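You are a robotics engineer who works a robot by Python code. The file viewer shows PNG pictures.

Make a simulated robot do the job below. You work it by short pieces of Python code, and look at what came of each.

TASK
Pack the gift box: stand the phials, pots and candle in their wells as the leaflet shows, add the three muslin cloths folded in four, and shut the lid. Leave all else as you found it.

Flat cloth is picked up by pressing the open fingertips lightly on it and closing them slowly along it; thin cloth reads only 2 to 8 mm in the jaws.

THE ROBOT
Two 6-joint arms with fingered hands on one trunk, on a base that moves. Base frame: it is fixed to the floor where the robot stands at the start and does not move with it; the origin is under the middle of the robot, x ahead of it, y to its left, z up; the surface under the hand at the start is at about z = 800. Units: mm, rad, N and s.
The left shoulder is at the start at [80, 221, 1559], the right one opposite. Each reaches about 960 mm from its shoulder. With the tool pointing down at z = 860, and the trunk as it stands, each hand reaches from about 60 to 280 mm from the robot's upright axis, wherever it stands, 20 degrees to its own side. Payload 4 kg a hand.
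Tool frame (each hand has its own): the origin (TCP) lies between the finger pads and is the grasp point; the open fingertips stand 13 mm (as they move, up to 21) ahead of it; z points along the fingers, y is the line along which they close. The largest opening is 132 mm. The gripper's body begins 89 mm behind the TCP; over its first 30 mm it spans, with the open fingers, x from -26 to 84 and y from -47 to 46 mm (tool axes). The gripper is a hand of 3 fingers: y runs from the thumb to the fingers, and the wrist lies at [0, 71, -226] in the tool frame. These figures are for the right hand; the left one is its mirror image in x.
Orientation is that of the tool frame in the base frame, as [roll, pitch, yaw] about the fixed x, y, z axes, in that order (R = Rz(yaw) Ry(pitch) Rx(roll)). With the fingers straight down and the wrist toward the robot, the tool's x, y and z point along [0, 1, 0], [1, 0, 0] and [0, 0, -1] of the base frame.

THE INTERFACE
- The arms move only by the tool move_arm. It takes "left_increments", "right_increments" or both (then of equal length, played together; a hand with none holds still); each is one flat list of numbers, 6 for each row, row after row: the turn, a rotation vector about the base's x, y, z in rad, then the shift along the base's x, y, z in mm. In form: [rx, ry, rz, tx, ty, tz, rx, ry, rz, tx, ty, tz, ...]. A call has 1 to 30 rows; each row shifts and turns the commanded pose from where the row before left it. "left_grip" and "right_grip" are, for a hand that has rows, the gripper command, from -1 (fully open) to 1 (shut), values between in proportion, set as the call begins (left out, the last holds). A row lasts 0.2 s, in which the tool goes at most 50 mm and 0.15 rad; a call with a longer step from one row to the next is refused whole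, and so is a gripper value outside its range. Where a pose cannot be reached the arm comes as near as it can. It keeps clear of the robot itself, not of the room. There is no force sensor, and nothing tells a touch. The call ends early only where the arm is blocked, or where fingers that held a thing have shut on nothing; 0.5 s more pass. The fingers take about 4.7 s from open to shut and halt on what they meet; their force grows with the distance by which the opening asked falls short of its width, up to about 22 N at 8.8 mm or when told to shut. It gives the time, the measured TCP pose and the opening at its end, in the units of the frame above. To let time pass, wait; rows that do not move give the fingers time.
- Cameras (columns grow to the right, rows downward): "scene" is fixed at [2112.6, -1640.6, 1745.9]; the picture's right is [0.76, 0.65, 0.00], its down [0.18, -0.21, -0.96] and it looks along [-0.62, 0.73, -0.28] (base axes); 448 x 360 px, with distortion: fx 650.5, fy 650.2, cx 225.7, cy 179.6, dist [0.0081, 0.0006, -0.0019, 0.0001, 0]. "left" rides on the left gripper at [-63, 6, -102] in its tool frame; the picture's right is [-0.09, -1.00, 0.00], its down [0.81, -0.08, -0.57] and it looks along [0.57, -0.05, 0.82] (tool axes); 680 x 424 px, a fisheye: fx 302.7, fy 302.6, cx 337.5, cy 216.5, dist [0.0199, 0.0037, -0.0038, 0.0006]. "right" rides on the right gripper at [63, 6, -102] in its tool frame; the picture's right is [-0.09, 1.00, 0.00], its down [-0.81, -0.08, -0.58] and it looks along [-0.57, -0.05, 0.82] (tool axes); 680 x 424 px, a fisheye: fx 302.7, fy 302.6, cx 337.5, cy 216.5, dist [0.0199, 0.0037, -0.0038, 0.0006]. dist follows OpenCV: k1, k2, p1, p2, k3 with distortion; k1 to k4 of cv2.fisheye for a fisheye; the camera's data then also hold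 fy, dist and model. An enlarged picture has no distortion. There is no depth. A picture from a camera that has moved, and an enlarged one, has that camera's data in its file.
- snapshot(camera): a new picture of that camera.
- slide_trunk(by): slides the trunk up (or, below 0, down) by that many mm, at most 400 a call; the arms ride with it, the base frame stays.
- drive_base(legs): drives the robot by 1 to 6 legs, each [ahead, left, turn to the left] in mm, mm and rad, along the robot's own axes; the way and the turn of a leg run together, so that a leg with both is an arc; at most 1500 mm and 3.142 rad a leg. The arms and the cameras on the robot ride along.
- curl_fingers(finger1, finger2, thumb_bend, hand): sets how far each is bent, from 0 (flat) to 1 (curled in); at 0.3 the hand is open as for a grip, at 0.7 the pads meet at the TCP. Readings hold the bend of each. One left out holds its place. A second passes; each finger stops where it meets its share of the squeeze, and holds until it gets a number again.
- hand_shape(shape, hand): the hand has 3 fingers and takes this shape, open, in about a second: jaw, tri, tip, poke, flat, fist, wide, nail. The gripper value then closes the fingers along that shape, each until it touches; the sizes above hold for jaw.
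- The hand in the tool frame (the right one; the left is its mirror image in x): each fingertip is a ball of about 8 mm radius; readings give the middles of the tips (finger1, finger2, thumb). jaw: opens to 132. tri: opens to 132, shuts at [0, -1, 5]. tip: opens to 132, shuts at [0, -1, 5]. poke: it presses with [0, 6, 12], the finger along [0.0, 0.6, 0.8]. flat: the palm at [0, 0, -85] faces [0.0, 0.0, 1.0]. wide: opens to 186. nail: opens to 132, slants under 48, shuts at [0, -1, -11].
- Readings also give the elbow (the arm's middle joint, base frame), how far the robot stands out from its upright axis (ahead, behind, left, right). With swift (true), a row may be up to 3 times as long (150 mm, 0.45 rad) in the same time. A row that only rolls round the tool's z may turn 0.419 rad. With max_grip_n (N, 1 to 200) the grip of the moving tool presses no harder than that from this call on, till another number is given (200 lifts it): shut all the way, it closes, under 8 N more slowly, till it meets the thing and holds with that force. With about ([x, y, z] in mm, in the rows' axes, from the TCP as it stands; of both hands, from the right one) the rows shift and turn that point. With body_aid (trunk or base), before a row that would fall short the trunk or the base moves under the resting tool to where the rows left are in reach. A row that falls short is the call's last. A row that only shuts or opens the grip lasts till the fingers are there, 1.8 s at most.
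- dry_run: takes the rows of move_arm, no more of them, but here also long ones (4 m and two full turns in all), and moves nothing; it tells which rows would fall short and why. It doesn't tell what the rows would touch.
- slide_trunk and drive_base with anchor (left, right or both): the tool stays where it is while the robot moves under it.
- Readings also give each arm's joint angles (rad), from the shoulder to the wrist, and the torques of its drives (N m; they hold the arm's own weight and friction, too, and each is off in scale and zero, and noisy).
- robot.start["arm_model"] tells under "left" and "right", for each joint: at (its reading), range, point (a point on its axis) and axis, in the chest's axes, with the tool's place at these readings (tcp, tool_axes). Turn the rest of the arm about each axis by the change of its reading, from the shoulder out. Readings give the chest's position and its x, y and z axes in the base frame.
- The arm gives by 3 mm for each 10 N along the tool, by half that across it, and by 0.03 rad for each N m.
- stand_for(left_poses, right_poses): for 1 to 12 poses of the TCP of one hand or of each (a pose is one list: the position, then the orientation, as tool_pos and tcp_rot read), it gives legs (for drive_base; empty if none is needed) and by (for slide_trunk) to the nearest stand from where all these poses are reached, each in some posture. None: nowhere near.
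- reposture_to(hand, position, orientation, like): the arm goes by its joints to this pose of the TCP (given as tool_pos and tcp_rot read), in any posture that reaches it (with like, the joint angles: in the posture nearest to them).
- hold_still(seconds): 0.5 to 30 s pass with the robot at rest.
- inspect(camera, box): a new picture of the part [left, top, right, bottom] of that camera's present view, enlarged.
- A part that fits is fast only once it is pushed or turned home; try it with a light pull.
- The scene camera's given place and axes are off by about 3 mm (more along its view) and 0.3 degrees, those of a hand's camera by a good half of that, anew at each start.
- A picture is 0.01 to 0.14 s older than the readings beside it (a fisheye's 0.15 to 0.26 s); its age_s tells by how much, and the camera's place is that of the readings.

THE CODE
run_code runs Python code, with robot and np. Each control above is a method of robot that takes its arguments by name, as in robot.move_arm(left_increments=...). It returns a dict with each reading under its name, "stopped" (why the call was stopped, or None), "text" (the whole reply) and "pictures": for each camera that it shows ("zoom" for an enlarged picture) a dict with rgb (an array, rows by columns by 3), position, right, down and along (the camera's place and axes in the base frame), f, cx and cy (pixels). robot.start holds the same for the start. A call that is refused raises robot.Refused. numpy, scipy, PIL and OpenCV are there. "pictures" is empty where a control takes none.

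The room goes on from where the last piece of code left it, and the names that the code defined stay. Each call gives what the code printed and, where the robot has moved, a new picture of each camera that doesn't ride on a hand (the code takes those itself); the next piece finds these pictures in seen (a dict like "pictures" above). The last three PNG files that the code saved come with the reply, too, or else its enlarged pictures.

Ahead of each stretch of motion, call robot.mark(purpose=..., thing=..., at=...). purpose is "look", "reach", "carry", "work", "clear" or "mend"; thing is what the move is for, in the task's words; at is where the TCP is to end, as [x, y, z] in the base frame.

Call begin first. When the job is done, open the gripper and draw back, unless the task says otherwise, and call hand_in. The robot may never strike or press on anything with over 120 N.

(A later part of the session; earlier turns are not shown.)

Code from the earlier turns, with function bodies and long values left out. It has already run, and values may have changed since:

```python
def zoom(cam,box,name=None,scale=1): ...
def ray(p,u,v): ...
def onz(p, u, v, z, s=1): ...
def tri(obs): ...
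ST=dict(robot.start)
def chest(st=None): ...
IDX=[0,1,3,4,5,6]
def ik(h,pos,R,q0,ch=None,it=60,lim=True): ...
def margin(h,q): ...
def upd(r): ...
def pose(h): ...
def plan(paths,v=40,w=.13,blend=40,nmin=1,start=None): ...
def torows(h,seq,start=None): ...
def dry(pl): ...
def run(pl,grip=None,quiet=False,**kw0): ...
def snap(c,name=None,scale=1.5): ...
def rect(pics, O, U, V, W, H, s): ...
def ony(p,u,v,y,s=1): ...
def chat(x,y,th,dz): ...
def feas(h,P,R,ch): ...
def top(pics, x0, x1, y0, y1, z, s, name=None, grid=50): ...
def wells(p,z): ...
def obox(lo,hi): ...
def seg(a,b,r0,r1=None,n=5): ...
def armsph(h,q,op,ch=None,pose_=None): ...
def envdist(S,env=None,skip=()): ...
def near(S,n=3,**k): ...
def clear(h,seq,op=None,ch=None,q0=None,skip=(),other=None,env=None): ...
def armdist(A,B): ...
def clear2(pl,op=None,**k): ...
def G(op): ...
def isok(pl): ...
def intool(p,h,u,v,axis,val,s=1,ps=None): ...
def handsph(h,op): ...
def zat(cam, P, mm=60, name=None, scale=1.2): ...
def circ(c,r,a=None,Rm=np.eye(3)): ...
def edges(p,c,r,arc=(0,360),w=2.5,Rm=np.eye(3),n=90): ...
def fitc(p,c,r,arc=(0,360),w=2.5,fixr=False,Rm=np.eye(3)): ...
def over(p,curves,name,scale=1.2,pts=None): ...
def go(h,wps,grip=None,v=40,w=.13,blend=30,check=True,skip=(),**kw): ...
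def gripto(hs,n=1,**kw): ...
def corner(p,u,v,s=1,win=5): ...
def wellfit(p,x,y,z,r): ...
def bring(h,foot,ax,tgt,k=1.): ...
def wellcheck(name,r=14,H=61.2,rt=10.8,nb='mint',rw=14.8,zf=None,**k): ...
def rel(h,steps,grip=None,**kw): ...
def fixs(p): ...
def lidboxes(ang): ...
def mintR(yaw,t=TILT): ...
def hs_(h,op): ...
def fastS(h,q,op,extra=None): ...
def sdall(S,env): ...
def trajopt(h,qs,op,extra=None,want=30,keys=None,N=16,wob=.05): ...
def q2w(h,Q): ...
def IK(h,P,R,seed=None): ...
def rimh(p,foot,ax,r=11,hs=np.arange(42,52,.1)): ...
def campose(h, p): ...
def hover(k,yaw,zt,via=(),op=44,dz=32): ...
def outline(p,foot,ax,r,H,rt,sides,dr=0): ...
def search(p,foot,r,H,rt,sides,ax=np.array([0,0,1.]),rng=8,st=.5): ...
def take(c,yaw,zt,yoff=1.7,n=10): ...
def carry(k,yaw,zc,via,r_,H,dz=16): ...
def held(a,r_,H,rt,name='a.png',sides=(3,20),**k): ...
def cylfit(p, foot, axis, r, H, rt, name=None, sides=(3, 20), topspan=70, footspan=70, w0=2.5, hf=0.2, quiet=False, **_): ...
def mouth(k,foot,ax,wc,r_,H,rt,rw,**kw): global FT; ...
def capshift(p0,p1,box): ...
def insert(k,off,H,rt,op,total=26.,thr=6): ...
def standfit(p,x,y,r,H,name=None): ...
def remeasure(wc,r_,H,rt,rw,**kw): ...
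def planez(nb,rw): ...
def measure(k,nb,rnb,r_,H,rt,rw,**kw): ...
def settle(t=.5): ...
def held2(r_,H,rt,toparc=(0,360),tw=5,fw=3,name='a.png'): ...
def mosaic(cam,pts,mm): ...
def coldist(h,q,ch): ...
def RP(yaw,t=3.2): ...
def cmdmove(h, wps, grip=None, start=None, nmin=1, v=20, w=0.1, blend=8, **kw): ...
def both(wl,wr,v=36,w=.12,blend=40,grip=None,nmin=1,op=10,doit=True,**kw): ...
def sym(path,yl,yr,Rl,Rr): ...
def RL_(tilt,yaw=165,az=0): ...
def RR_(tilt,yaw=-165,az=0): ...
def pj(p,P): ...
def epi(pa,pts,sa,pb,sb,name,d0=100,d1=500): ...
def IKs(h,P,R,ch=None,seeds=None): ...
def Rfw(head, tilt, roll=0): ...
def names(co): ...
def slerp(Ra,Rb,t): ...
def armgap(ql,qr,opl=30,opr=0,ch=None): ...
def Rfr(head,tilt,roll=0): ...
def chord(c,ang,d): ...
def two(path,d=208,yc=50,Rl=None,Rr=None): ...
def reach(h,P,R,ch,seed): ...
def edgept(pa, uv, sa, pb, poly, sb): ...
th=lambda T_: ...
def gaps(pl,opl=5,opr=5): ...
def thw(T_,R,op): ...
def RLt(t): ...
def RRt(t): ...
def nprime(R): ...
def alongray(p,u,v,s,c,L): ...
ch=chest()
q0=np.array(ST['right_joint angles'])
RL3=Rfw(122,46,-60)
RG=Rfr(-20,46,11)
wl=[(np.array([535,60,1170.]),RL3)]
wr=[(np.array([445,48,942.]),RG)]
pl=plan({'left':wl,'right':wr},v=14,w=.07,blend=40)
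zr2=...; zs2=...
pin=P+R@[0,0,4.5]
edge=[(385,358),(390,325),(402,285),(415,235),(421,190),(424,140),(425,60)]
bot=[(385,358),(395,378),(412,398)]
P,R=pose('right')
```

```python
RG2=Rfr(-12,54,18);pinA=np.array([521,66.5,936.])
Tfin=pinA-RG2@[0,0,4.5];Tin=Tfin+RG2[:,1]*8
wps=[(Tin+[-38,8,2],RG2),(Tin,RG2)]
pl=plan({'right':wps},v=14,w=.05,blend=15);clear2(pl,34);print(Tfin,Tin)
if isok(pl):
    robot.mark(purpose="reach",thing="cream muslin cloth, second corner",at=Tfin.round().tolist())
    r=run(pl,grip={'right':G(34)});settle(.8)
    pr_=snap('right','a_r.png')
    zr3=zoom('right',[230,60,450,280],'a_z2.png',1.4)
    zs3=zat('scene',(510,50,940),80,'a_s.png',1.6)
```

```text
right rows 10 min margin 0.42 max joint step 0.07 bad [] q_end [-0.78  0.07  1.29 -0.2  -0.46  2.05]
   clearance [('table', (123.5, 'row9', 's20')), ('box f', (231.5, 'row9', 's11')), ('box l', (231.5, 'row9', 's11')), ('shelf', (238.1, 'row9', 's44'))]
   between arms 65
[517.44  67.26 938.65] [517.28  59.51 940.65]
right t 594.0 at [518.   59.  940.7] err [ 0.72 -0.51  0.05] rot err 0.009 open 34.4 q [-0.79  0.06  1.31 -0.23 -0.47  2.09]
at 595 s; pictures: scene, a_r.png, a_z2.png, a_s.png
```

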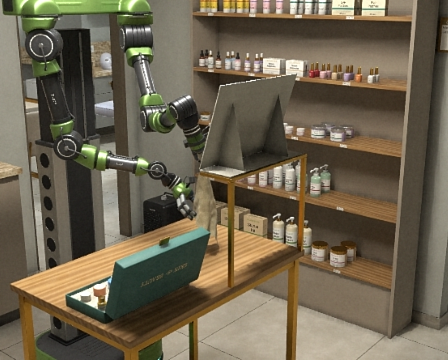

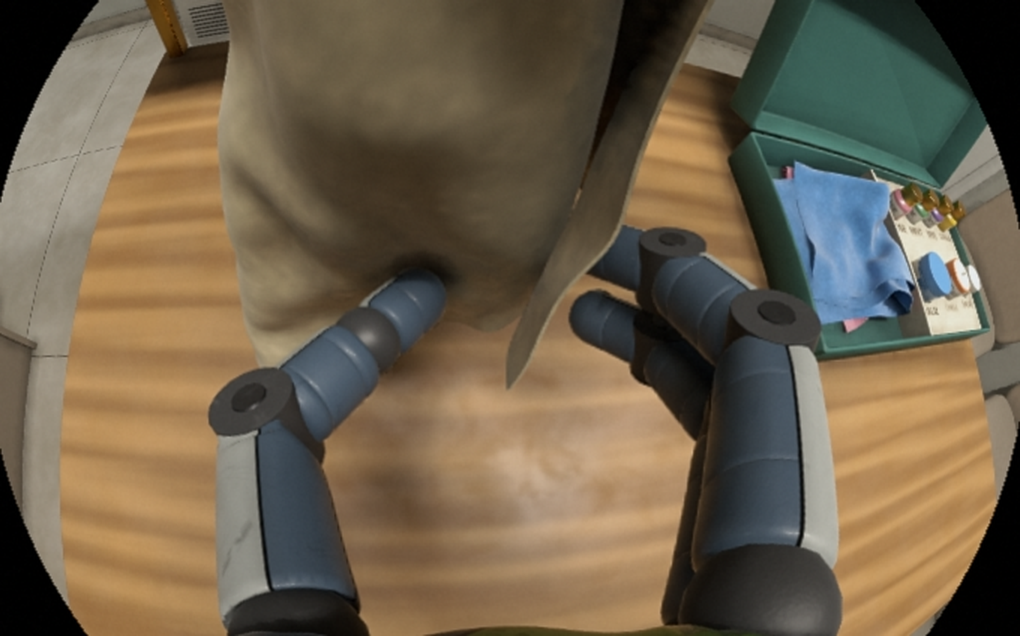

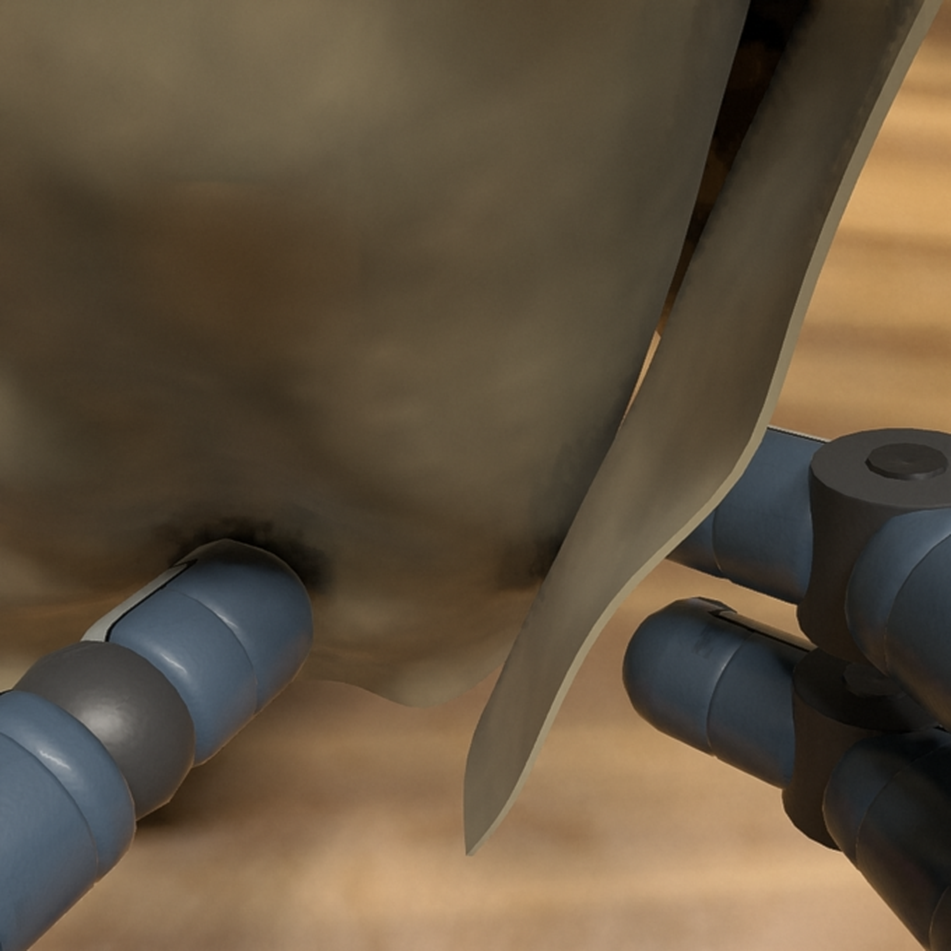

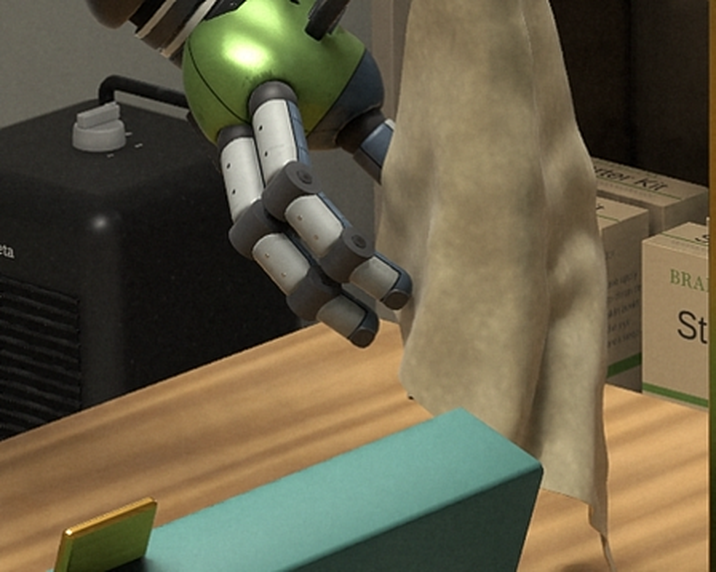

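```python
P,R=pose('left');pin=P+R@[0,0,4.5];Pr,Rr=pose('right')
for L in(240,245,250): 
    X=alongray(zr3,468,855,1.4,pin,L);print(L,X,Rr.T@(X-Pr))
for uv,L in(((560,700),228),((640,570),214),((760,440),190)):
    X=alongray(zr3,*uv,1.4,pin,L);print(uv,X,Rr.T@(X-Pr))
print(pj(zr3,Pr+Rr@[0,0,4.5])*1.4)
```

```text
240 [495.39  59.58 929.5 ] [-22.37  -2.82 -11.04]
245 [496.23  58.54 924.33] [-26.04  -3.15  -7.16]
250 [497.07  57.51 919.17] [-29.69  -3.47  -3.3 ]
(560, 700) [509.5   50.4  940.07] [-7.29  8.32 -4.44]
(640, 570) [518.34  44.96 953.77] [ 7.66 16.78 -4.5 ]
(760, 440) [518.64  43.31 978.07] [ 26.28  24.49 -18.19]
[474.73 603.07]
at 595 s; pictures: none, as the robot has not moved
```

```python
robot.mark(purpose="reach",thing="cream muslin cloth, second corner",at=[517,56,937])
d=Rr@np.array([-4,3,1.5]);rows=np.zeros((8,6));rows[:4,3:]=d/4
r=upd(robot.move_arm(right_increments=rows.ravel().tolist(),right_grip=1,max_grip_n=200));print(r['stopped'],r['right_opening'],r['right_tool_pos'])
settle(.6)
pr_=snap('right','a_r.png');zr4=zoom('right',[230,80,450,300],'a_z2.png',1.3)
```

```text
None 0.0 [516.4, 55.3, 938.2]
at 600 s; pictures: scene, a_r.png, a_z2.png
```

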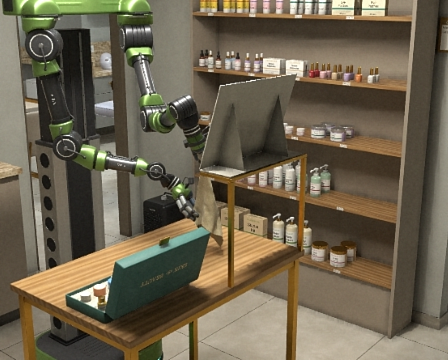

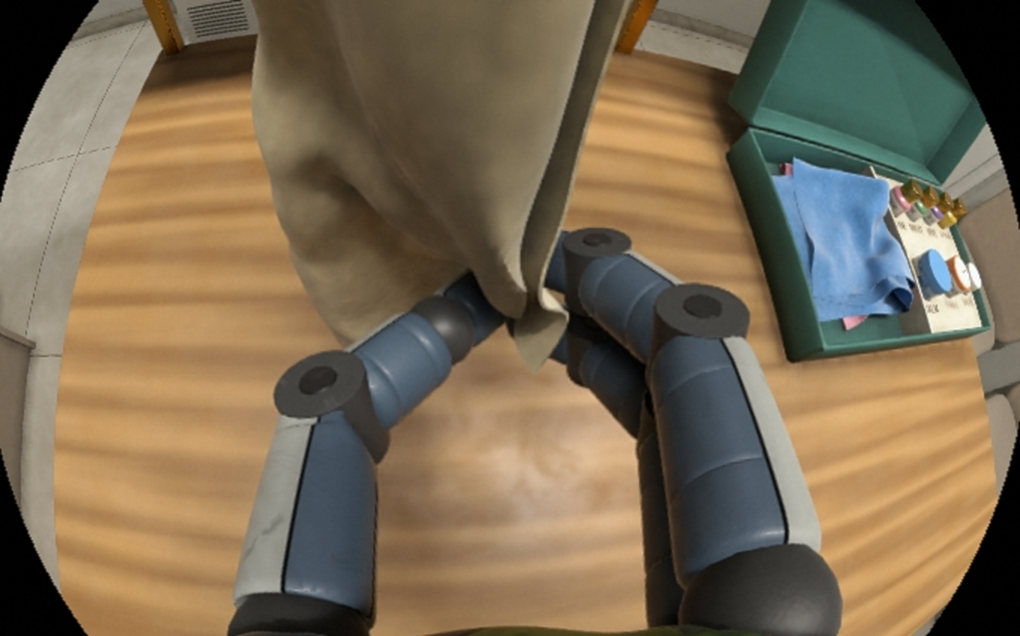

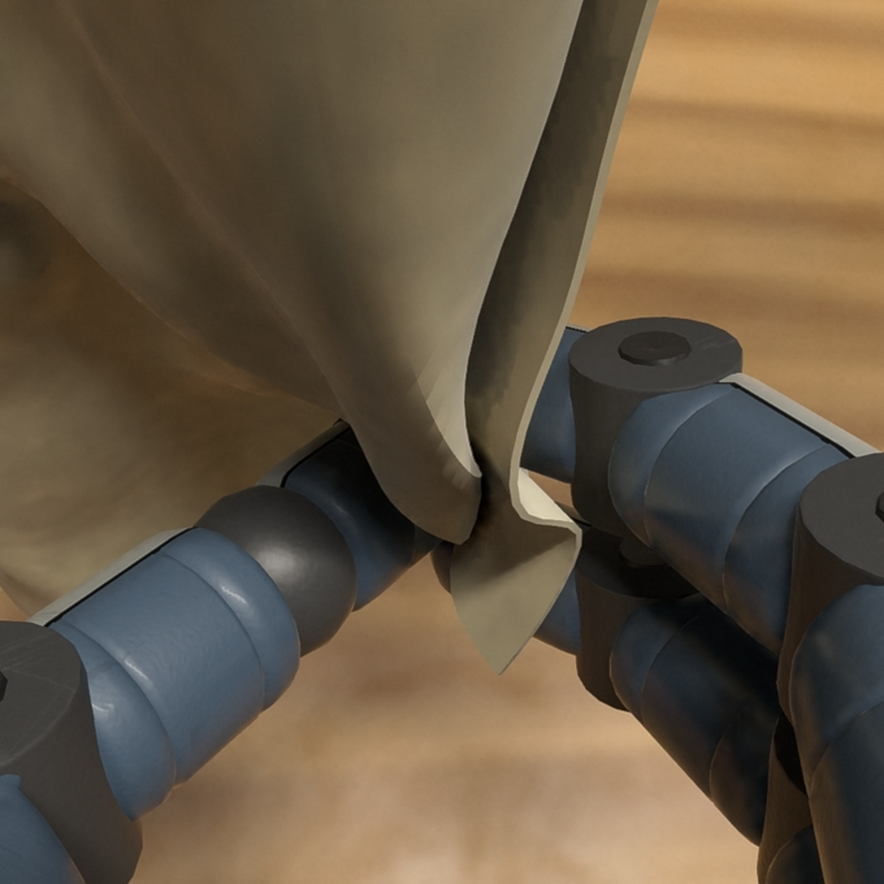

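```python
print(ST['right_fingertips'],ST['left_fingertips'],ST['right_opening'])
zr5=zoom('right',[295,155,385,245],'a_z2.png',1.3)
zs3=zat('scene',(520,50,950),90,'a_s.png',1.6)
zl=zoom('left',[380,120,600,300],'a_z1.png',1.3)
```

```text
[[12.2, 5.0, 6.0], [-12.2, 6.0, 5.6], [-0.1, -5.5, 5.7]] [[-12.2, 6.2, 5.8], [12.8, 1.2, 4.6], [-0.5, -2.0, 3.8]] 0.0
at 601 s; pictures: a_z2.png, a_s.png, a_z1.png
```

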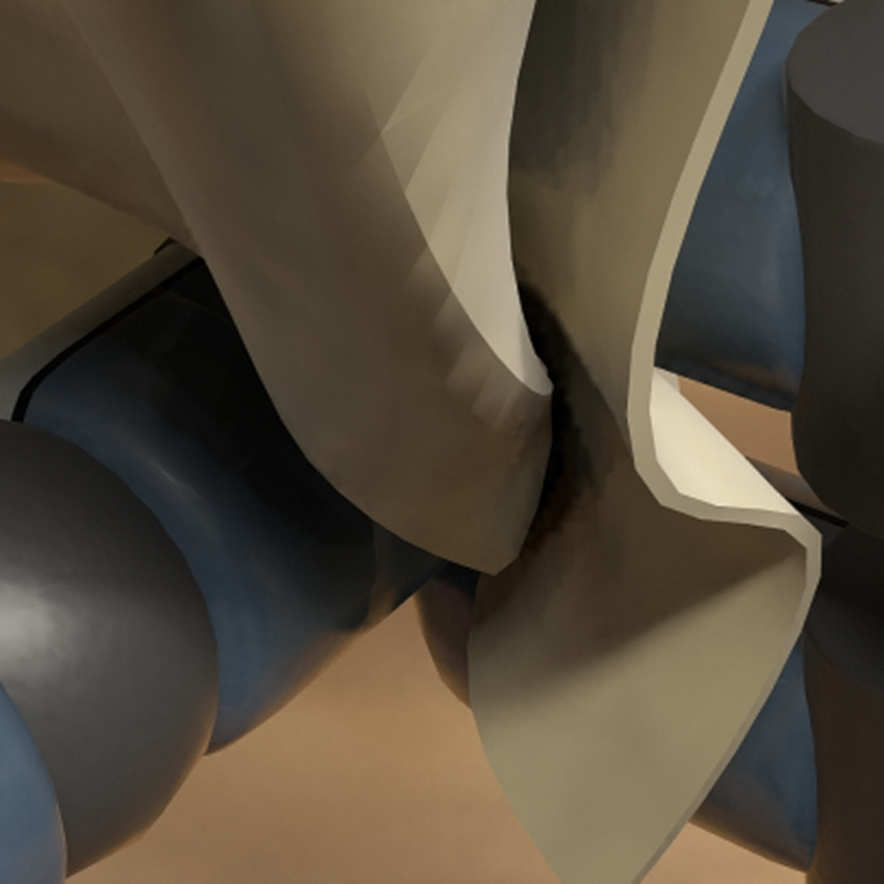

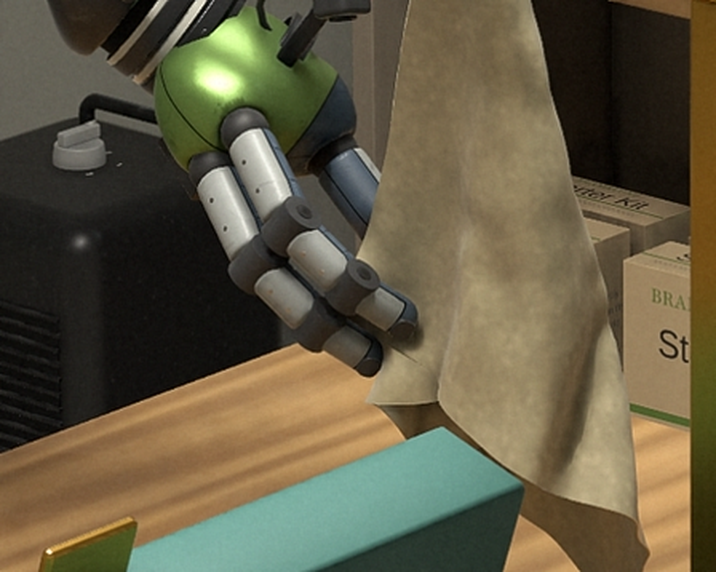

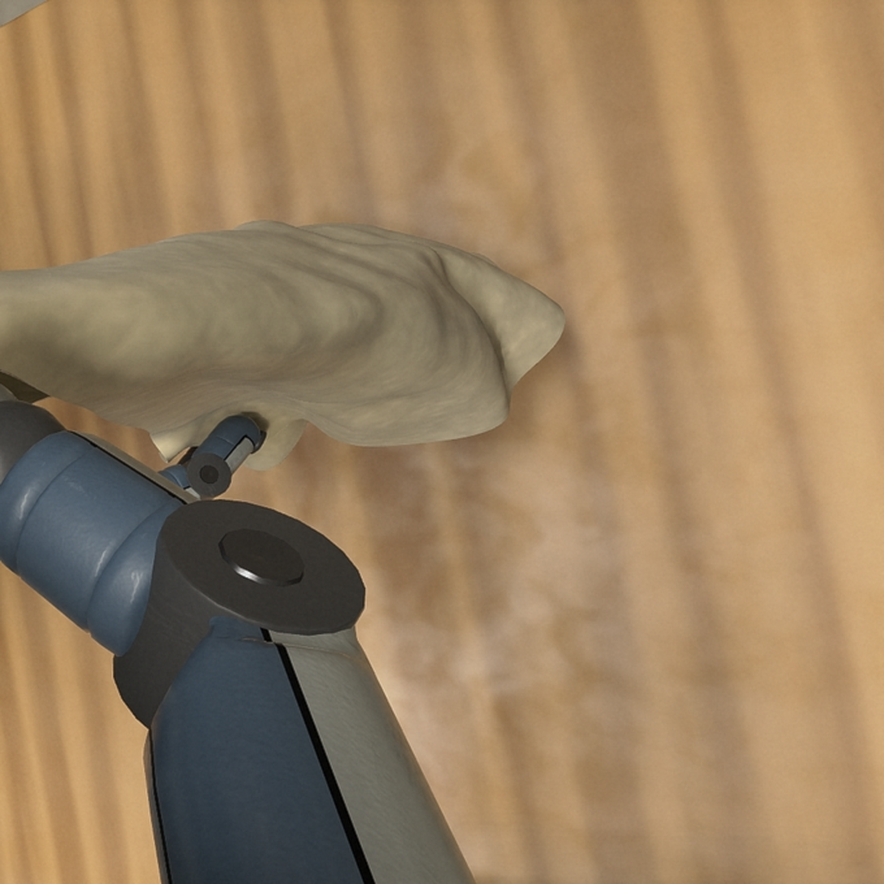

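```python
robot.mark(purpose="mend",thing="cream muslin cloth, free the caught fold",at=[511,66,936])
Pr,Rr=pose('right');d=np.array([511,66,936.])-Pr
rows=np.zeros((7,6));rows[1:6,3:]=d/5
r=upd(robot.move_arm(right_increments=rows.ravel().tolist(),right_grip=G(18)));print(r['stopped'],r['right_opening'],r['right_tool_pos'])
settle(1.)
pr_=snap('right','a_r.png');zr4=zoom('right',[230,80,450,300],'a_z2.png',1.3)
zs3=zat('scene',(520,50,950),90,'a_s.png',1.6)
```

```text
None 18.4 [511.2, 65.7, 935.5]
at 605 s; pictures: scene, a_r.png, a_z2.png, a_s.png
```

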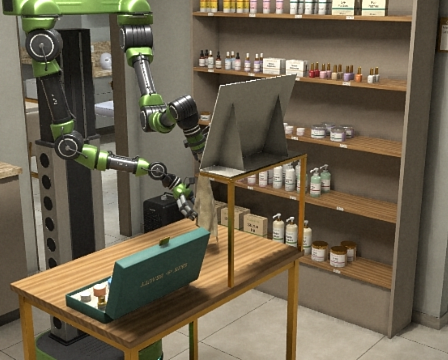

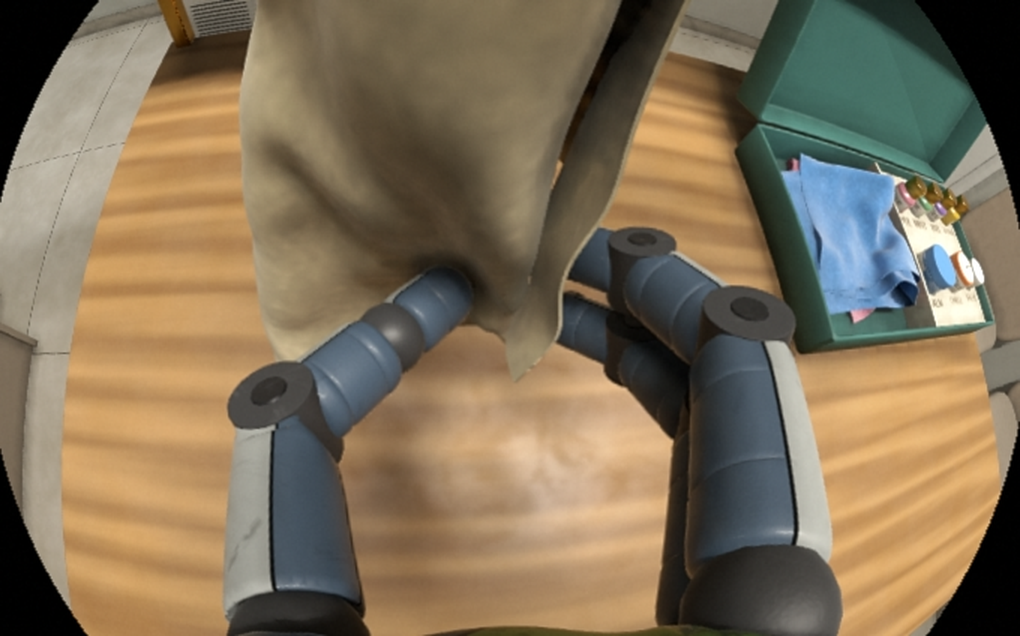

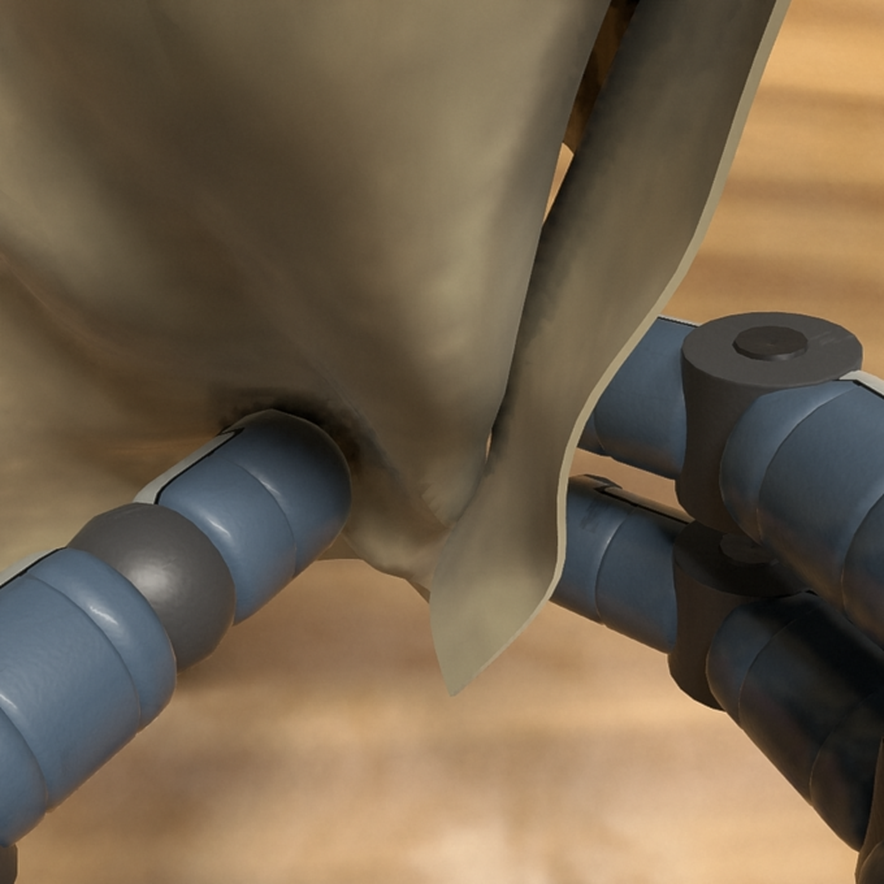

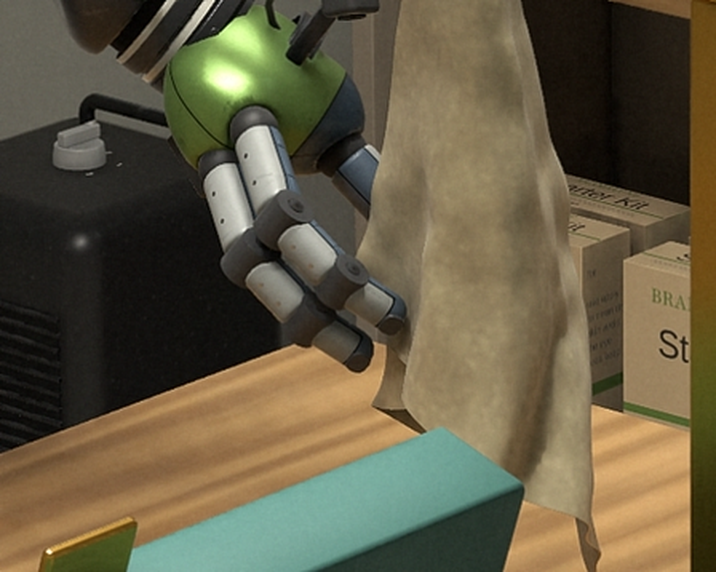

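```python
robot.mark(purpose="mend",thing="cream muslin cloth, second corner",at=[502,68,930])
Pr,Rr=pose('right');d=np.array([502,68,930.])-Pr
rows=np.zeros((3,6));rows[:,3:]=d/3
r=upd(robot.move_arm(right_increments=rows.ravel().tolist()));print(r['stopped'],r['right_opening'],r['right_tool_pos'])
settle(1.)
zr6=zoom('right',[230,80,450,300],'a_z2.png',1.3)
zs4=zat('scene',(520,50,950),90,'a_s.png',1.6)
```

```text
None 18.4 [502.1, 67.7, 929.5]
at 607 s; pictures: scene, a_z2.png, a_s.png
```

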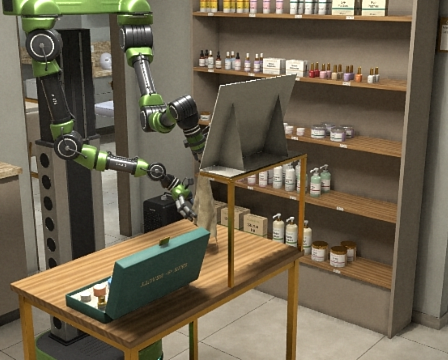

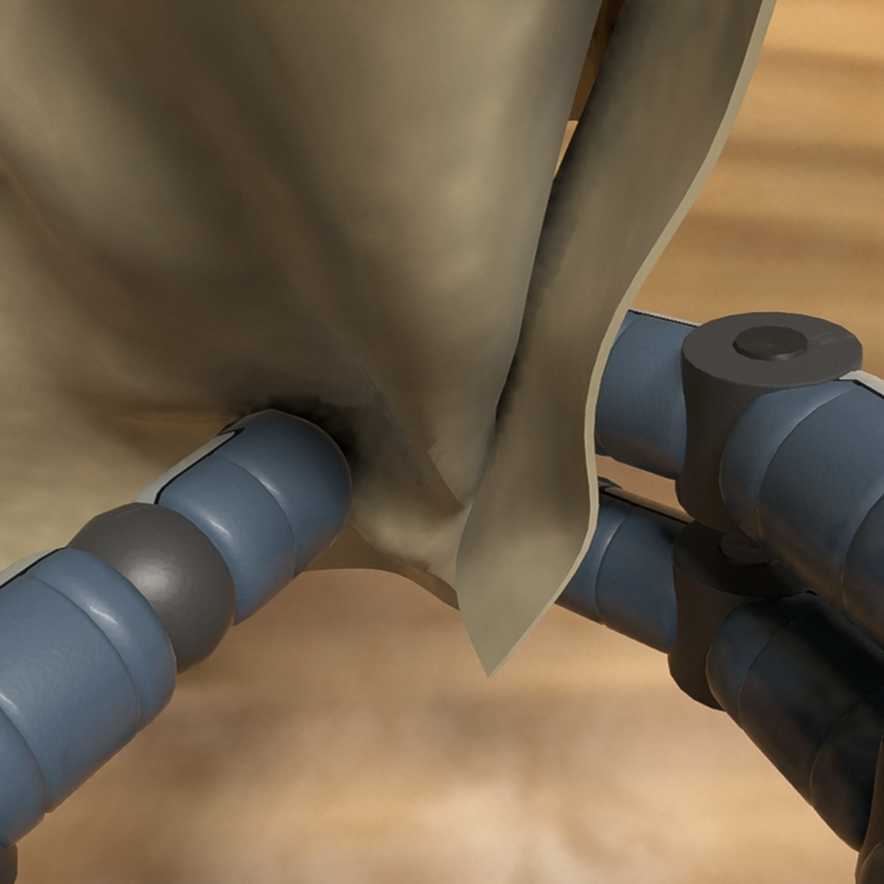

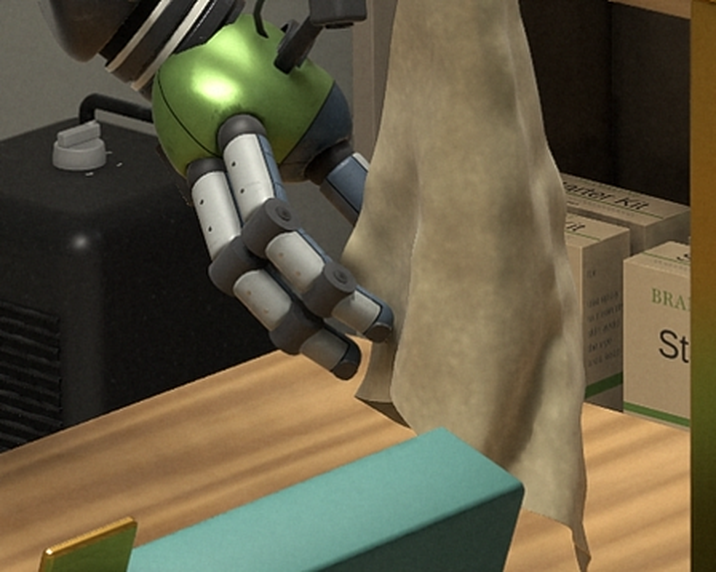

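```python
P,R=pose('left');pin=P+R@[0,0,4.5];Pr,Rr=pose('right')
for L in(240,245,250,256): 
    X=alongray(zr6,490,677,1.3,pin,L);print(L,X,Rr.T@(X-Pr))
for uv,L in(((590,530),232),((597,400),215),((680,230),190)):
    X=alongray(zr6,*uv,1.3,pin,L);print(uv,X,Rr.T@(X-Pr))
zl=zoom('left',[380,150,540,310],'a_z1.png',1.3)
pr_=snap('right','a_r.png')
```

```text
240 [481.46  65.2  932.14] [-11.26   3.85 -17.51]
245 [482.5   63.82 926.79] [-15.     3.8  -13.31]
250 [483.54  62.45 921.47] [-18.71   3.75  -9.13]
256 [484.78  60.82 915.11] [-23.15   3.7   -4.14]
(590, 530) [495.35  54.32 937.76] [-0.43 15.39 -7.89]
(597, 400) [502.49  57.99 953.75] [ 16.92  15.67 -12.24]
(680, 230) [503.38  60.24 978.86] [ 37.22  19.79 -26.63]
at 607 s; pictures: a_z1.png, a_r.png
```

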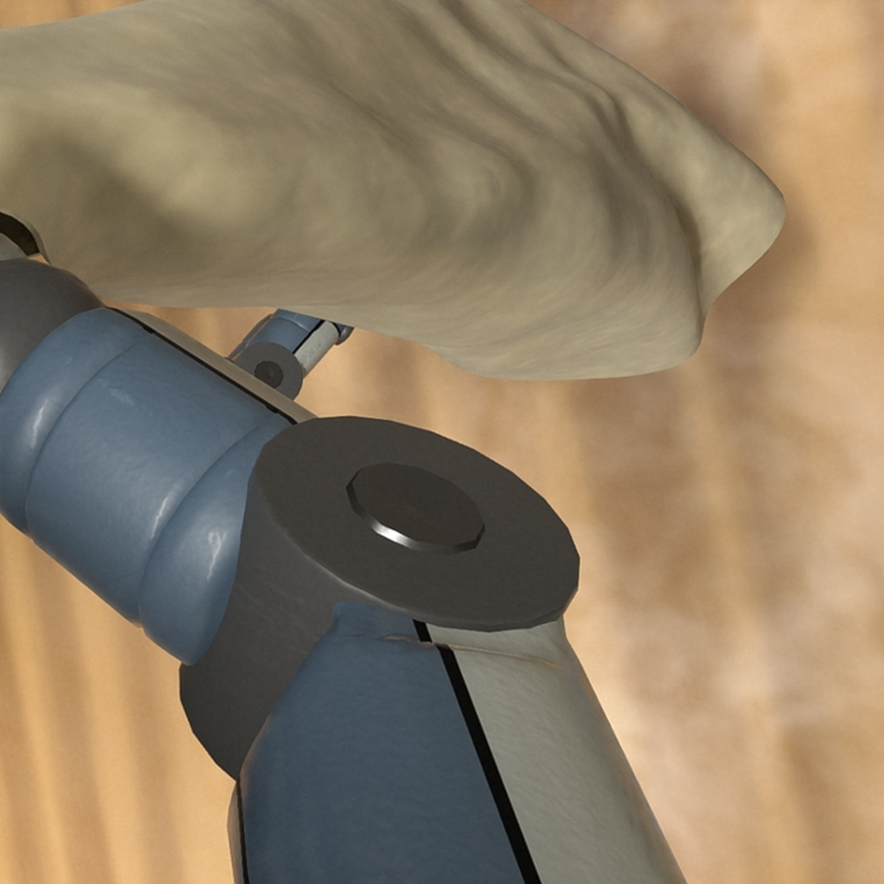

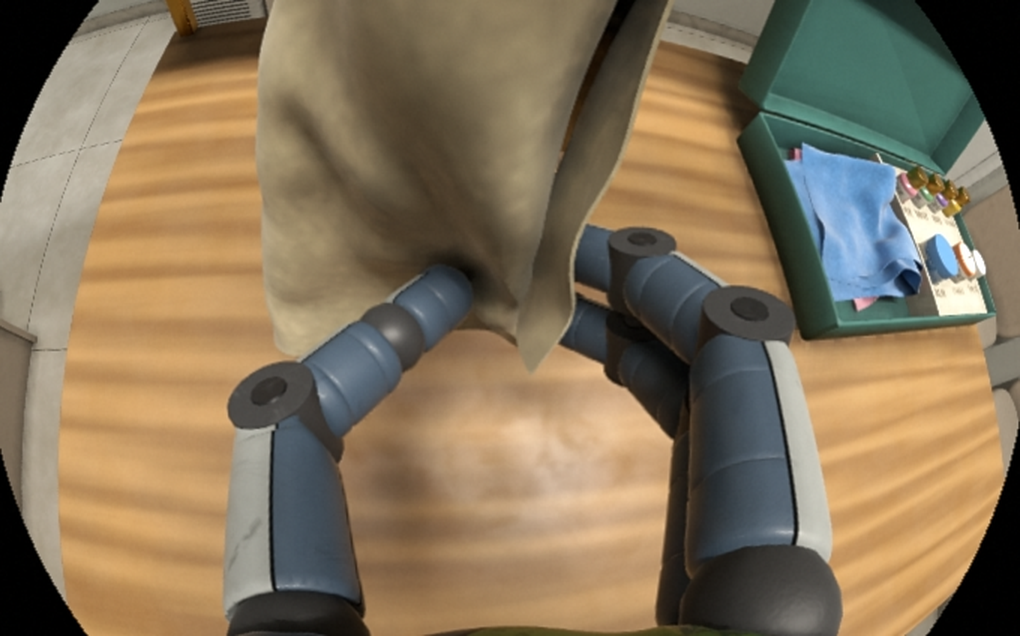

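```python
robot.mark(purpose="work",thing="cream muslin cloth, untwist",at=[537,60,1170])
pl=plan({'left':[(np.array([538,58,1170.]),Rfw(100,47,-61))]},v=14,w=.07);clear2(pl,18)
if isok(pl): run(pl)
settle(1.2)
zr7=zoom('right',[230,80,450,300],'a_z2.png',1.3)
pr_=snap('right','a_r.png')
```

```text
left rows 7 min margin 0.11 max joint step 0.06 bad [] q_end [-0.52  0.5   1.52 -0.35 -1.86  2.5 ]
   clearance [('leaflet', (86.0, 'row0', 's46')), ('shelf', (100.7, 'row0', 's31')), ('post1', (224.7, 'row0', 's31')), ('lid front', (298.4, 'row0', 's31'))]
   between arms 92
left t 609.2 at [ 538.1   58.5 1170.5] err [0.1 0.5 0.5] rot err 0.007 open 0.0 q [-0.52  0.49  1.54 -0.36 -1.87  2.51]
at 613 s; pictures: scene, a_z2.png, a_r.png
```

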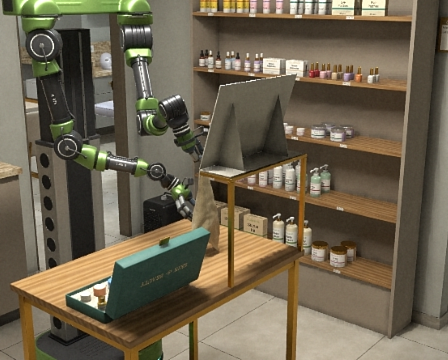

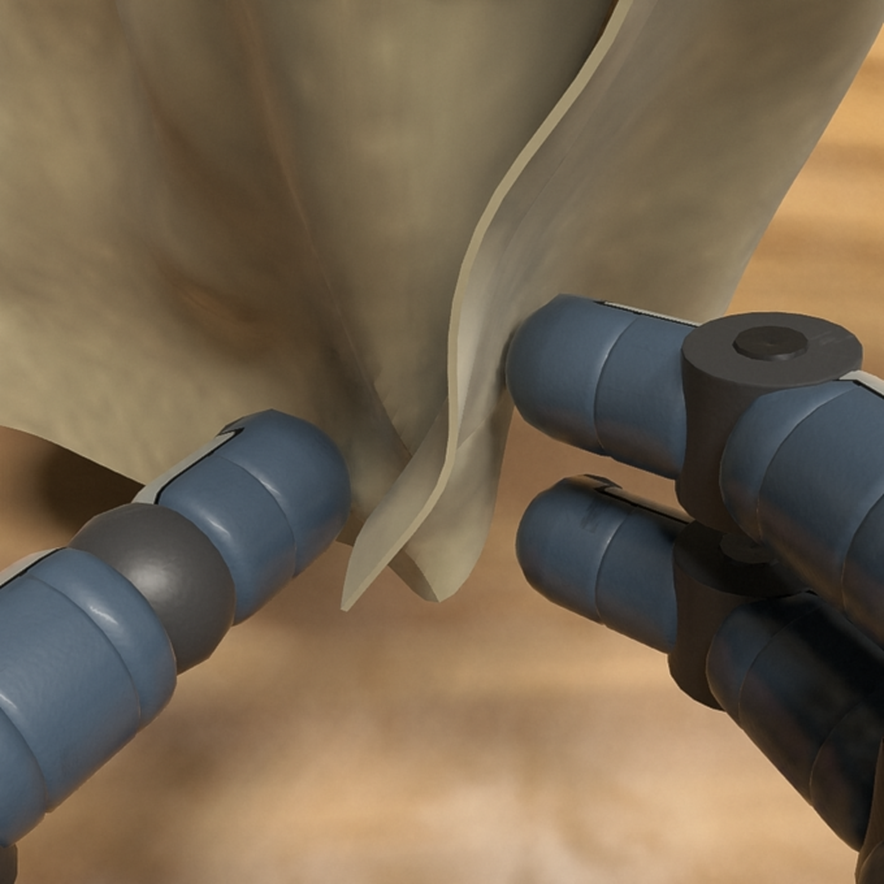

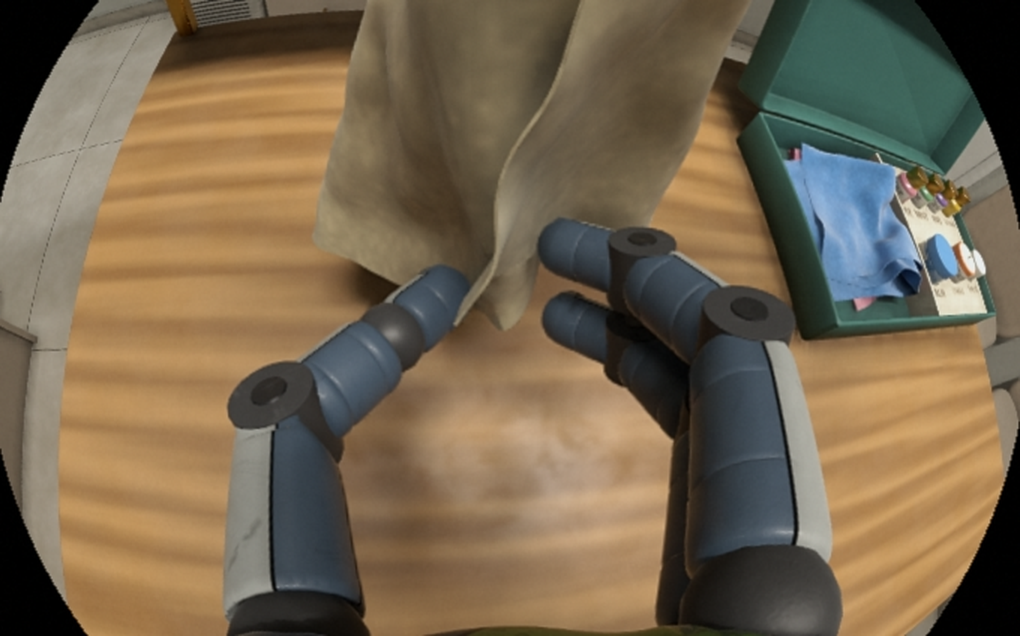

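```python
P,R=pose('left');pin=P+R@[0,0,4.5];Pr,Rr=pose('right')
for L in(240,245,250,256): 
    X=alongray(zr7,345,610,1.3,pin,L);print(L,X,Rr.T@(X-Pr))
for uv,L in(((440,490),230),((455,330),210),((520,165),190)):
    X=alongray(zr7,*uv,1.3,pin,L);print(uv,X,Rr.T@(X-Pr))
print(pj(zr7,Pr+Rr@[0,0,4.5])*1.3)
zs4=zat('scene',(510,60,940),60,'a_s.png',1.6)
```

```text
240 [489.07  79.86 932.73] [ -3.39 -10.5  -14.34]
245 [490.53  79.2  927.28] [ -6.83 -11.28  -9.88]
250 [491.98  78.53 921.85] [-10.25 -12.04  -5.45]
256 [493.7   77.75 915.38] [-14.33 -12.96  -0.15]
(440, 490) [499.05  70.53 940.51] [ 6.98  0.2  -9.36]
(455, 330) [506.14  72.26 959.72] [ 26.44   3.16 -15.29]
(520, 165) [507.51  71.68 979.75] [ 42.6    8.73 -25.82]
[442.77 477.83]
at 613 s; pictures: a_s.png
```

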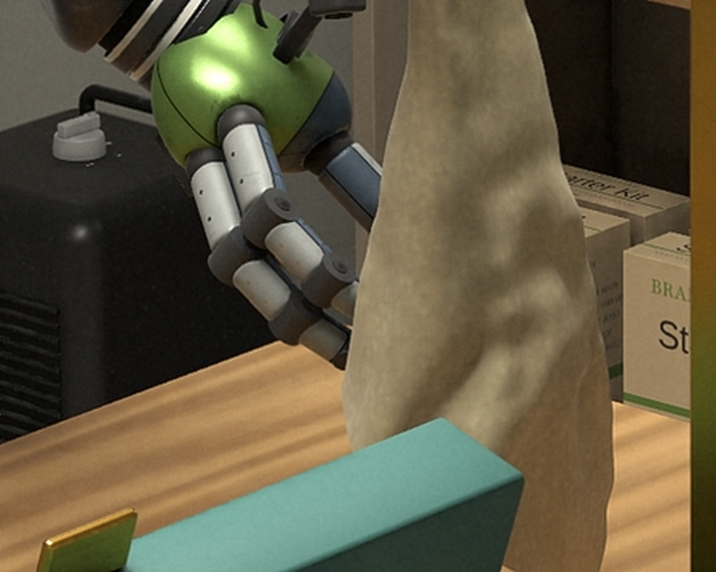

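```python
robot.mark(purpose="reach",thing="cream muslin cloth, second corner",at=[507,70,932])
d=Rr@np.array([5,-3,3.]);rows=np.zeros((6,6));rows[:2,3:]=d/2
r=upd(robot.move_arm(right_increments=rows.ravel().tolist(),right_grip=1,max_grip_n=200));print(r['stopped'],r['right_opening'],r['right_tool_pos'],r['right_fingertips'])
settle(.6)
pr_=snap('right','a_r.png');zr8=zoom('right',[260,120,420,280],'a_z2.png',1.3)
```

```text
None 0.0 [507.7, 70.9, 931.4] [[12.1, 5.6, 7.4], [-12.8, -0.4, 3.8], [0.4, -4.0, 5.1]]
at 617 s; pictures: scene, a_r.png, a_z2.png
```

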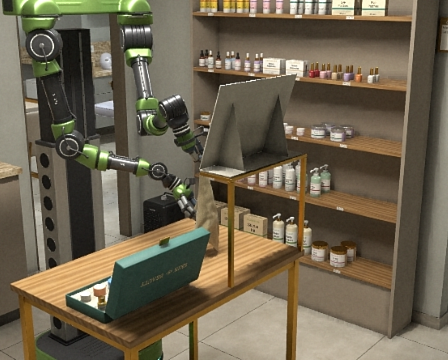

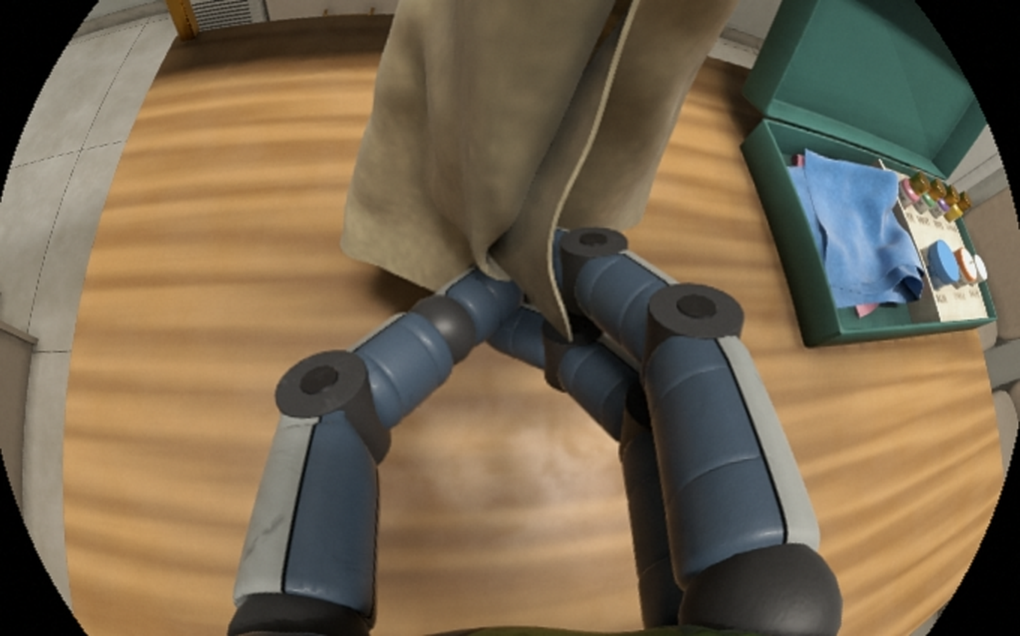

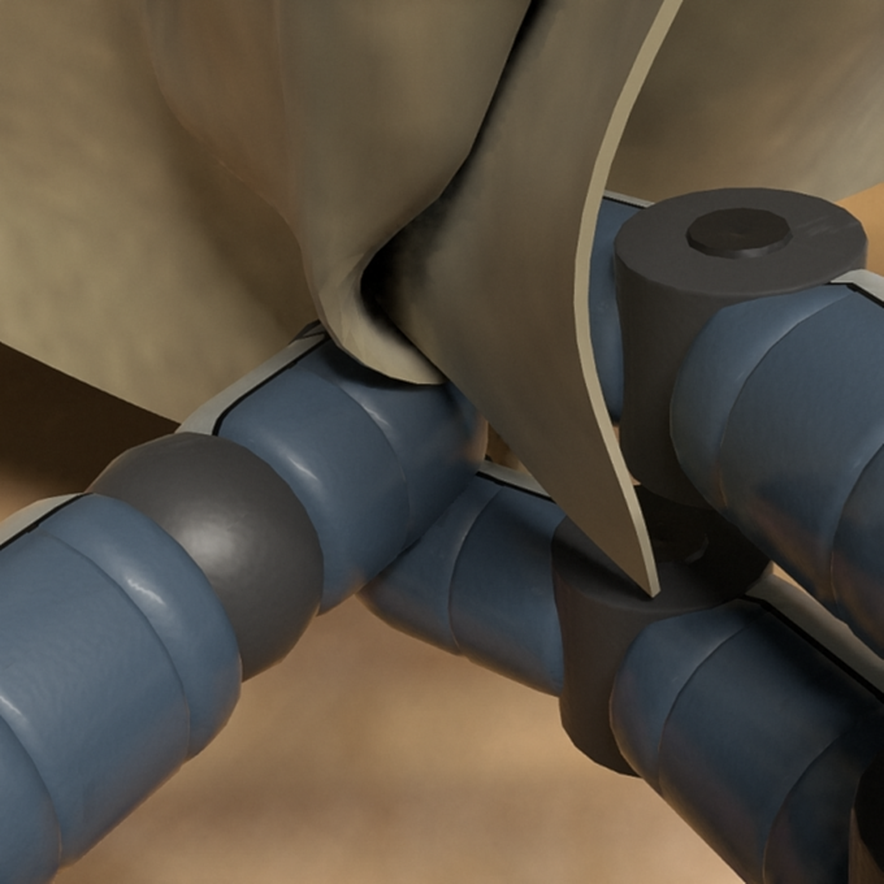

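```python
Pr,Rr=pose('right');tp=np.array(ST['right_fingertips']);print(tp)
Cc=(tp[0]+tp[2])/2;n=(tp[0]-tp[2])/np.linalg.norm(tp[0]-tp[2])
def toolray(p,u,v,s): return Rr.T@(np.array(p['position'])-Pr),Rr.T@ray(p,(u+.5)/s-.5,(v+.5)/s-.5)
print('contact px',pj(zr8,Pr+Rr@Cc)*1.3,'thumb',pj(zr8,Pr+Rr@tp[2])*1.3,'f1',pj(zr8,Pr+Rr@tp[0])*1.3)
for uv in((655,597),(520,460),(445,380),(385,320),(610,440),(580,310),(600,170)):
    o,d=toolray(zr8,*uv,1.3)
    print(uv,[np.round(o+d*t,1).tolist() for t in(100,108,116,124)])
P,R=pose('left');pin=P+R@[0,0,4.5];print(np.linalg.norm(pin-(Pr+Rr@Cc)))
```

```text
[[ 12.1   5.6   7.4]
 [-12.8  -0.4   3.8]
 [  0.4  -4.    5.1]]
contact px [444.76 339.59] thumb [390.6  417.18] f1 [501.35 258.51]
(655, 597) [[2.9, 13.4, -23.5], [-2.0, 14.1, -17.2], [-6.9, 14.8, -10.9], [-11.8, 15.5, -4.6]]
(520, 460) [[10.2, 5.7, -17.9], [5.9, 5.8, -11.2], [1.6, 5.8, -4.4], [-2.7, 5.9, 2.3]]
(445, 380) [[14.8, 1.4, -15.2], [10.9, 1.1, -8.2], [7.0, 0.8, -1.3], [3.0, 0.5, 5.7]]
(385, 320) [[18.5, -2.1, -13.4], [14.8, -2.6, -6.3], [11.2, -3.2, 0.8], [7.5, -3.8, 7.9]]
(610, 440) [[11.0, 11.4, -17.6], [6.8, 11.9, -10.9], [2.5, 12.4, -4.1], [-1.7, 13.0, 2.6]]
(580, 310) [[18.1, 10.1, -13.5], [14.4, 10.5, -6.4], [10.7, 10.9, 0.7], [7.1, 11.3, 7.8]]
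(600, 170) [[25.7, 11.9, -10.1], [22.7, 12.4, -2.7], [19.6, 13.0, 4.7], [16.5, 13.5, 12.0]]
235.64090681630987
at 617 s; pictures: none, as the robot has not moved
```

```python
RLh2=Rfw(-14,57,-80);RRh2=Rfr(10,57,80)
wl=[(np.array([515,100,1158.]),Rfw(72,52,-64)),(np.array([465,160,1125.]),Rfw(28,57,-72)),(np.array([400,196,1078.]),RLh2)]
wr=[(np.array([490,20,950.]),Rfr(-2,54,32)),(np.array([455,-15,990.]),Rfr(5,55,55)),(np.array([400,-34,1078.]),RRh2)]
pl=plan({'left':wl,'right':wr},v=22,w=.11,blend=30);clear2(pl,0)
d=[round(np.linalg.norm(a[0]-b[0])) for a,b in zip(pl['left'],pl['right'])];print(d)
if isok(pl):
    robot.mark(purpose="work",thing="cream muslin cloth, spread by two corners",at=[400,-34,1078])
    k=8;r=run({h:pl[h][:k] for h in pl});settle(.6)
    plrest={h:pl[h][k:] for h in pl}
    pr_=snap('right','a_r.png');pl_=snap('left','a_l.png');ps_=zat('scene',(500,70,990),230,'a_s.png',1.6);print(ST['right_fingertips'])
```

```text
left rows 22 min margin 0.15 max joint step 0.19 bad [] q_end [ 0.24 -0.47  2.27  0.24 -1.58 -0.34]
   clearance [('leaflet', (100.9, 'row0', 's46')), ('shelf', (110.9, 'row0', 's46')), ('post1', (239.0, 'row0', 's46')), ('table', (253.2, 'row21', 's25'))]
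right rows 22 min margin 0.40 max joint step 0.20 bad [] q_end [-0.73 -0.31  2.16 -0.06 -1.54  0.67]
   clearance [('table', (115.2, 'row0', 's10')), ('box f', (212.5, 'row8', 's10')), ('box l', (212.5, 'row8', 's10')), ('shelf', (252.4, 'row0', 's44'))]
   between arms 41
[238, 232, 228, 225, 222, 219, 218, 216, 215, 214, 214, 215, 215, 215, 214, 214, 213, 214, 217, 221, 227, 230]
left t 624.0 at [ 499.8  117.4 1148. ] err [-0.06 -0.74  0.  ] rot err 0.005 open 0.0 q [-0.51  0.09  2.   -0.28 -1.79  1.72]
right t 624.0 at [479.8  10.1 962.1] err [0.36 0.21 0.02] rot err 0.006 open 0.0 q [-0.65 -0.13  1.63  0.21 -0.84  1.21]
[[12.1, 5.6, 7.4], [-12.8, -0.4, 3.8], [0.4, -4.0, 5.1]]
at 628 s; pictures: scene, a_r.png, a_l.png, a_s.png
```

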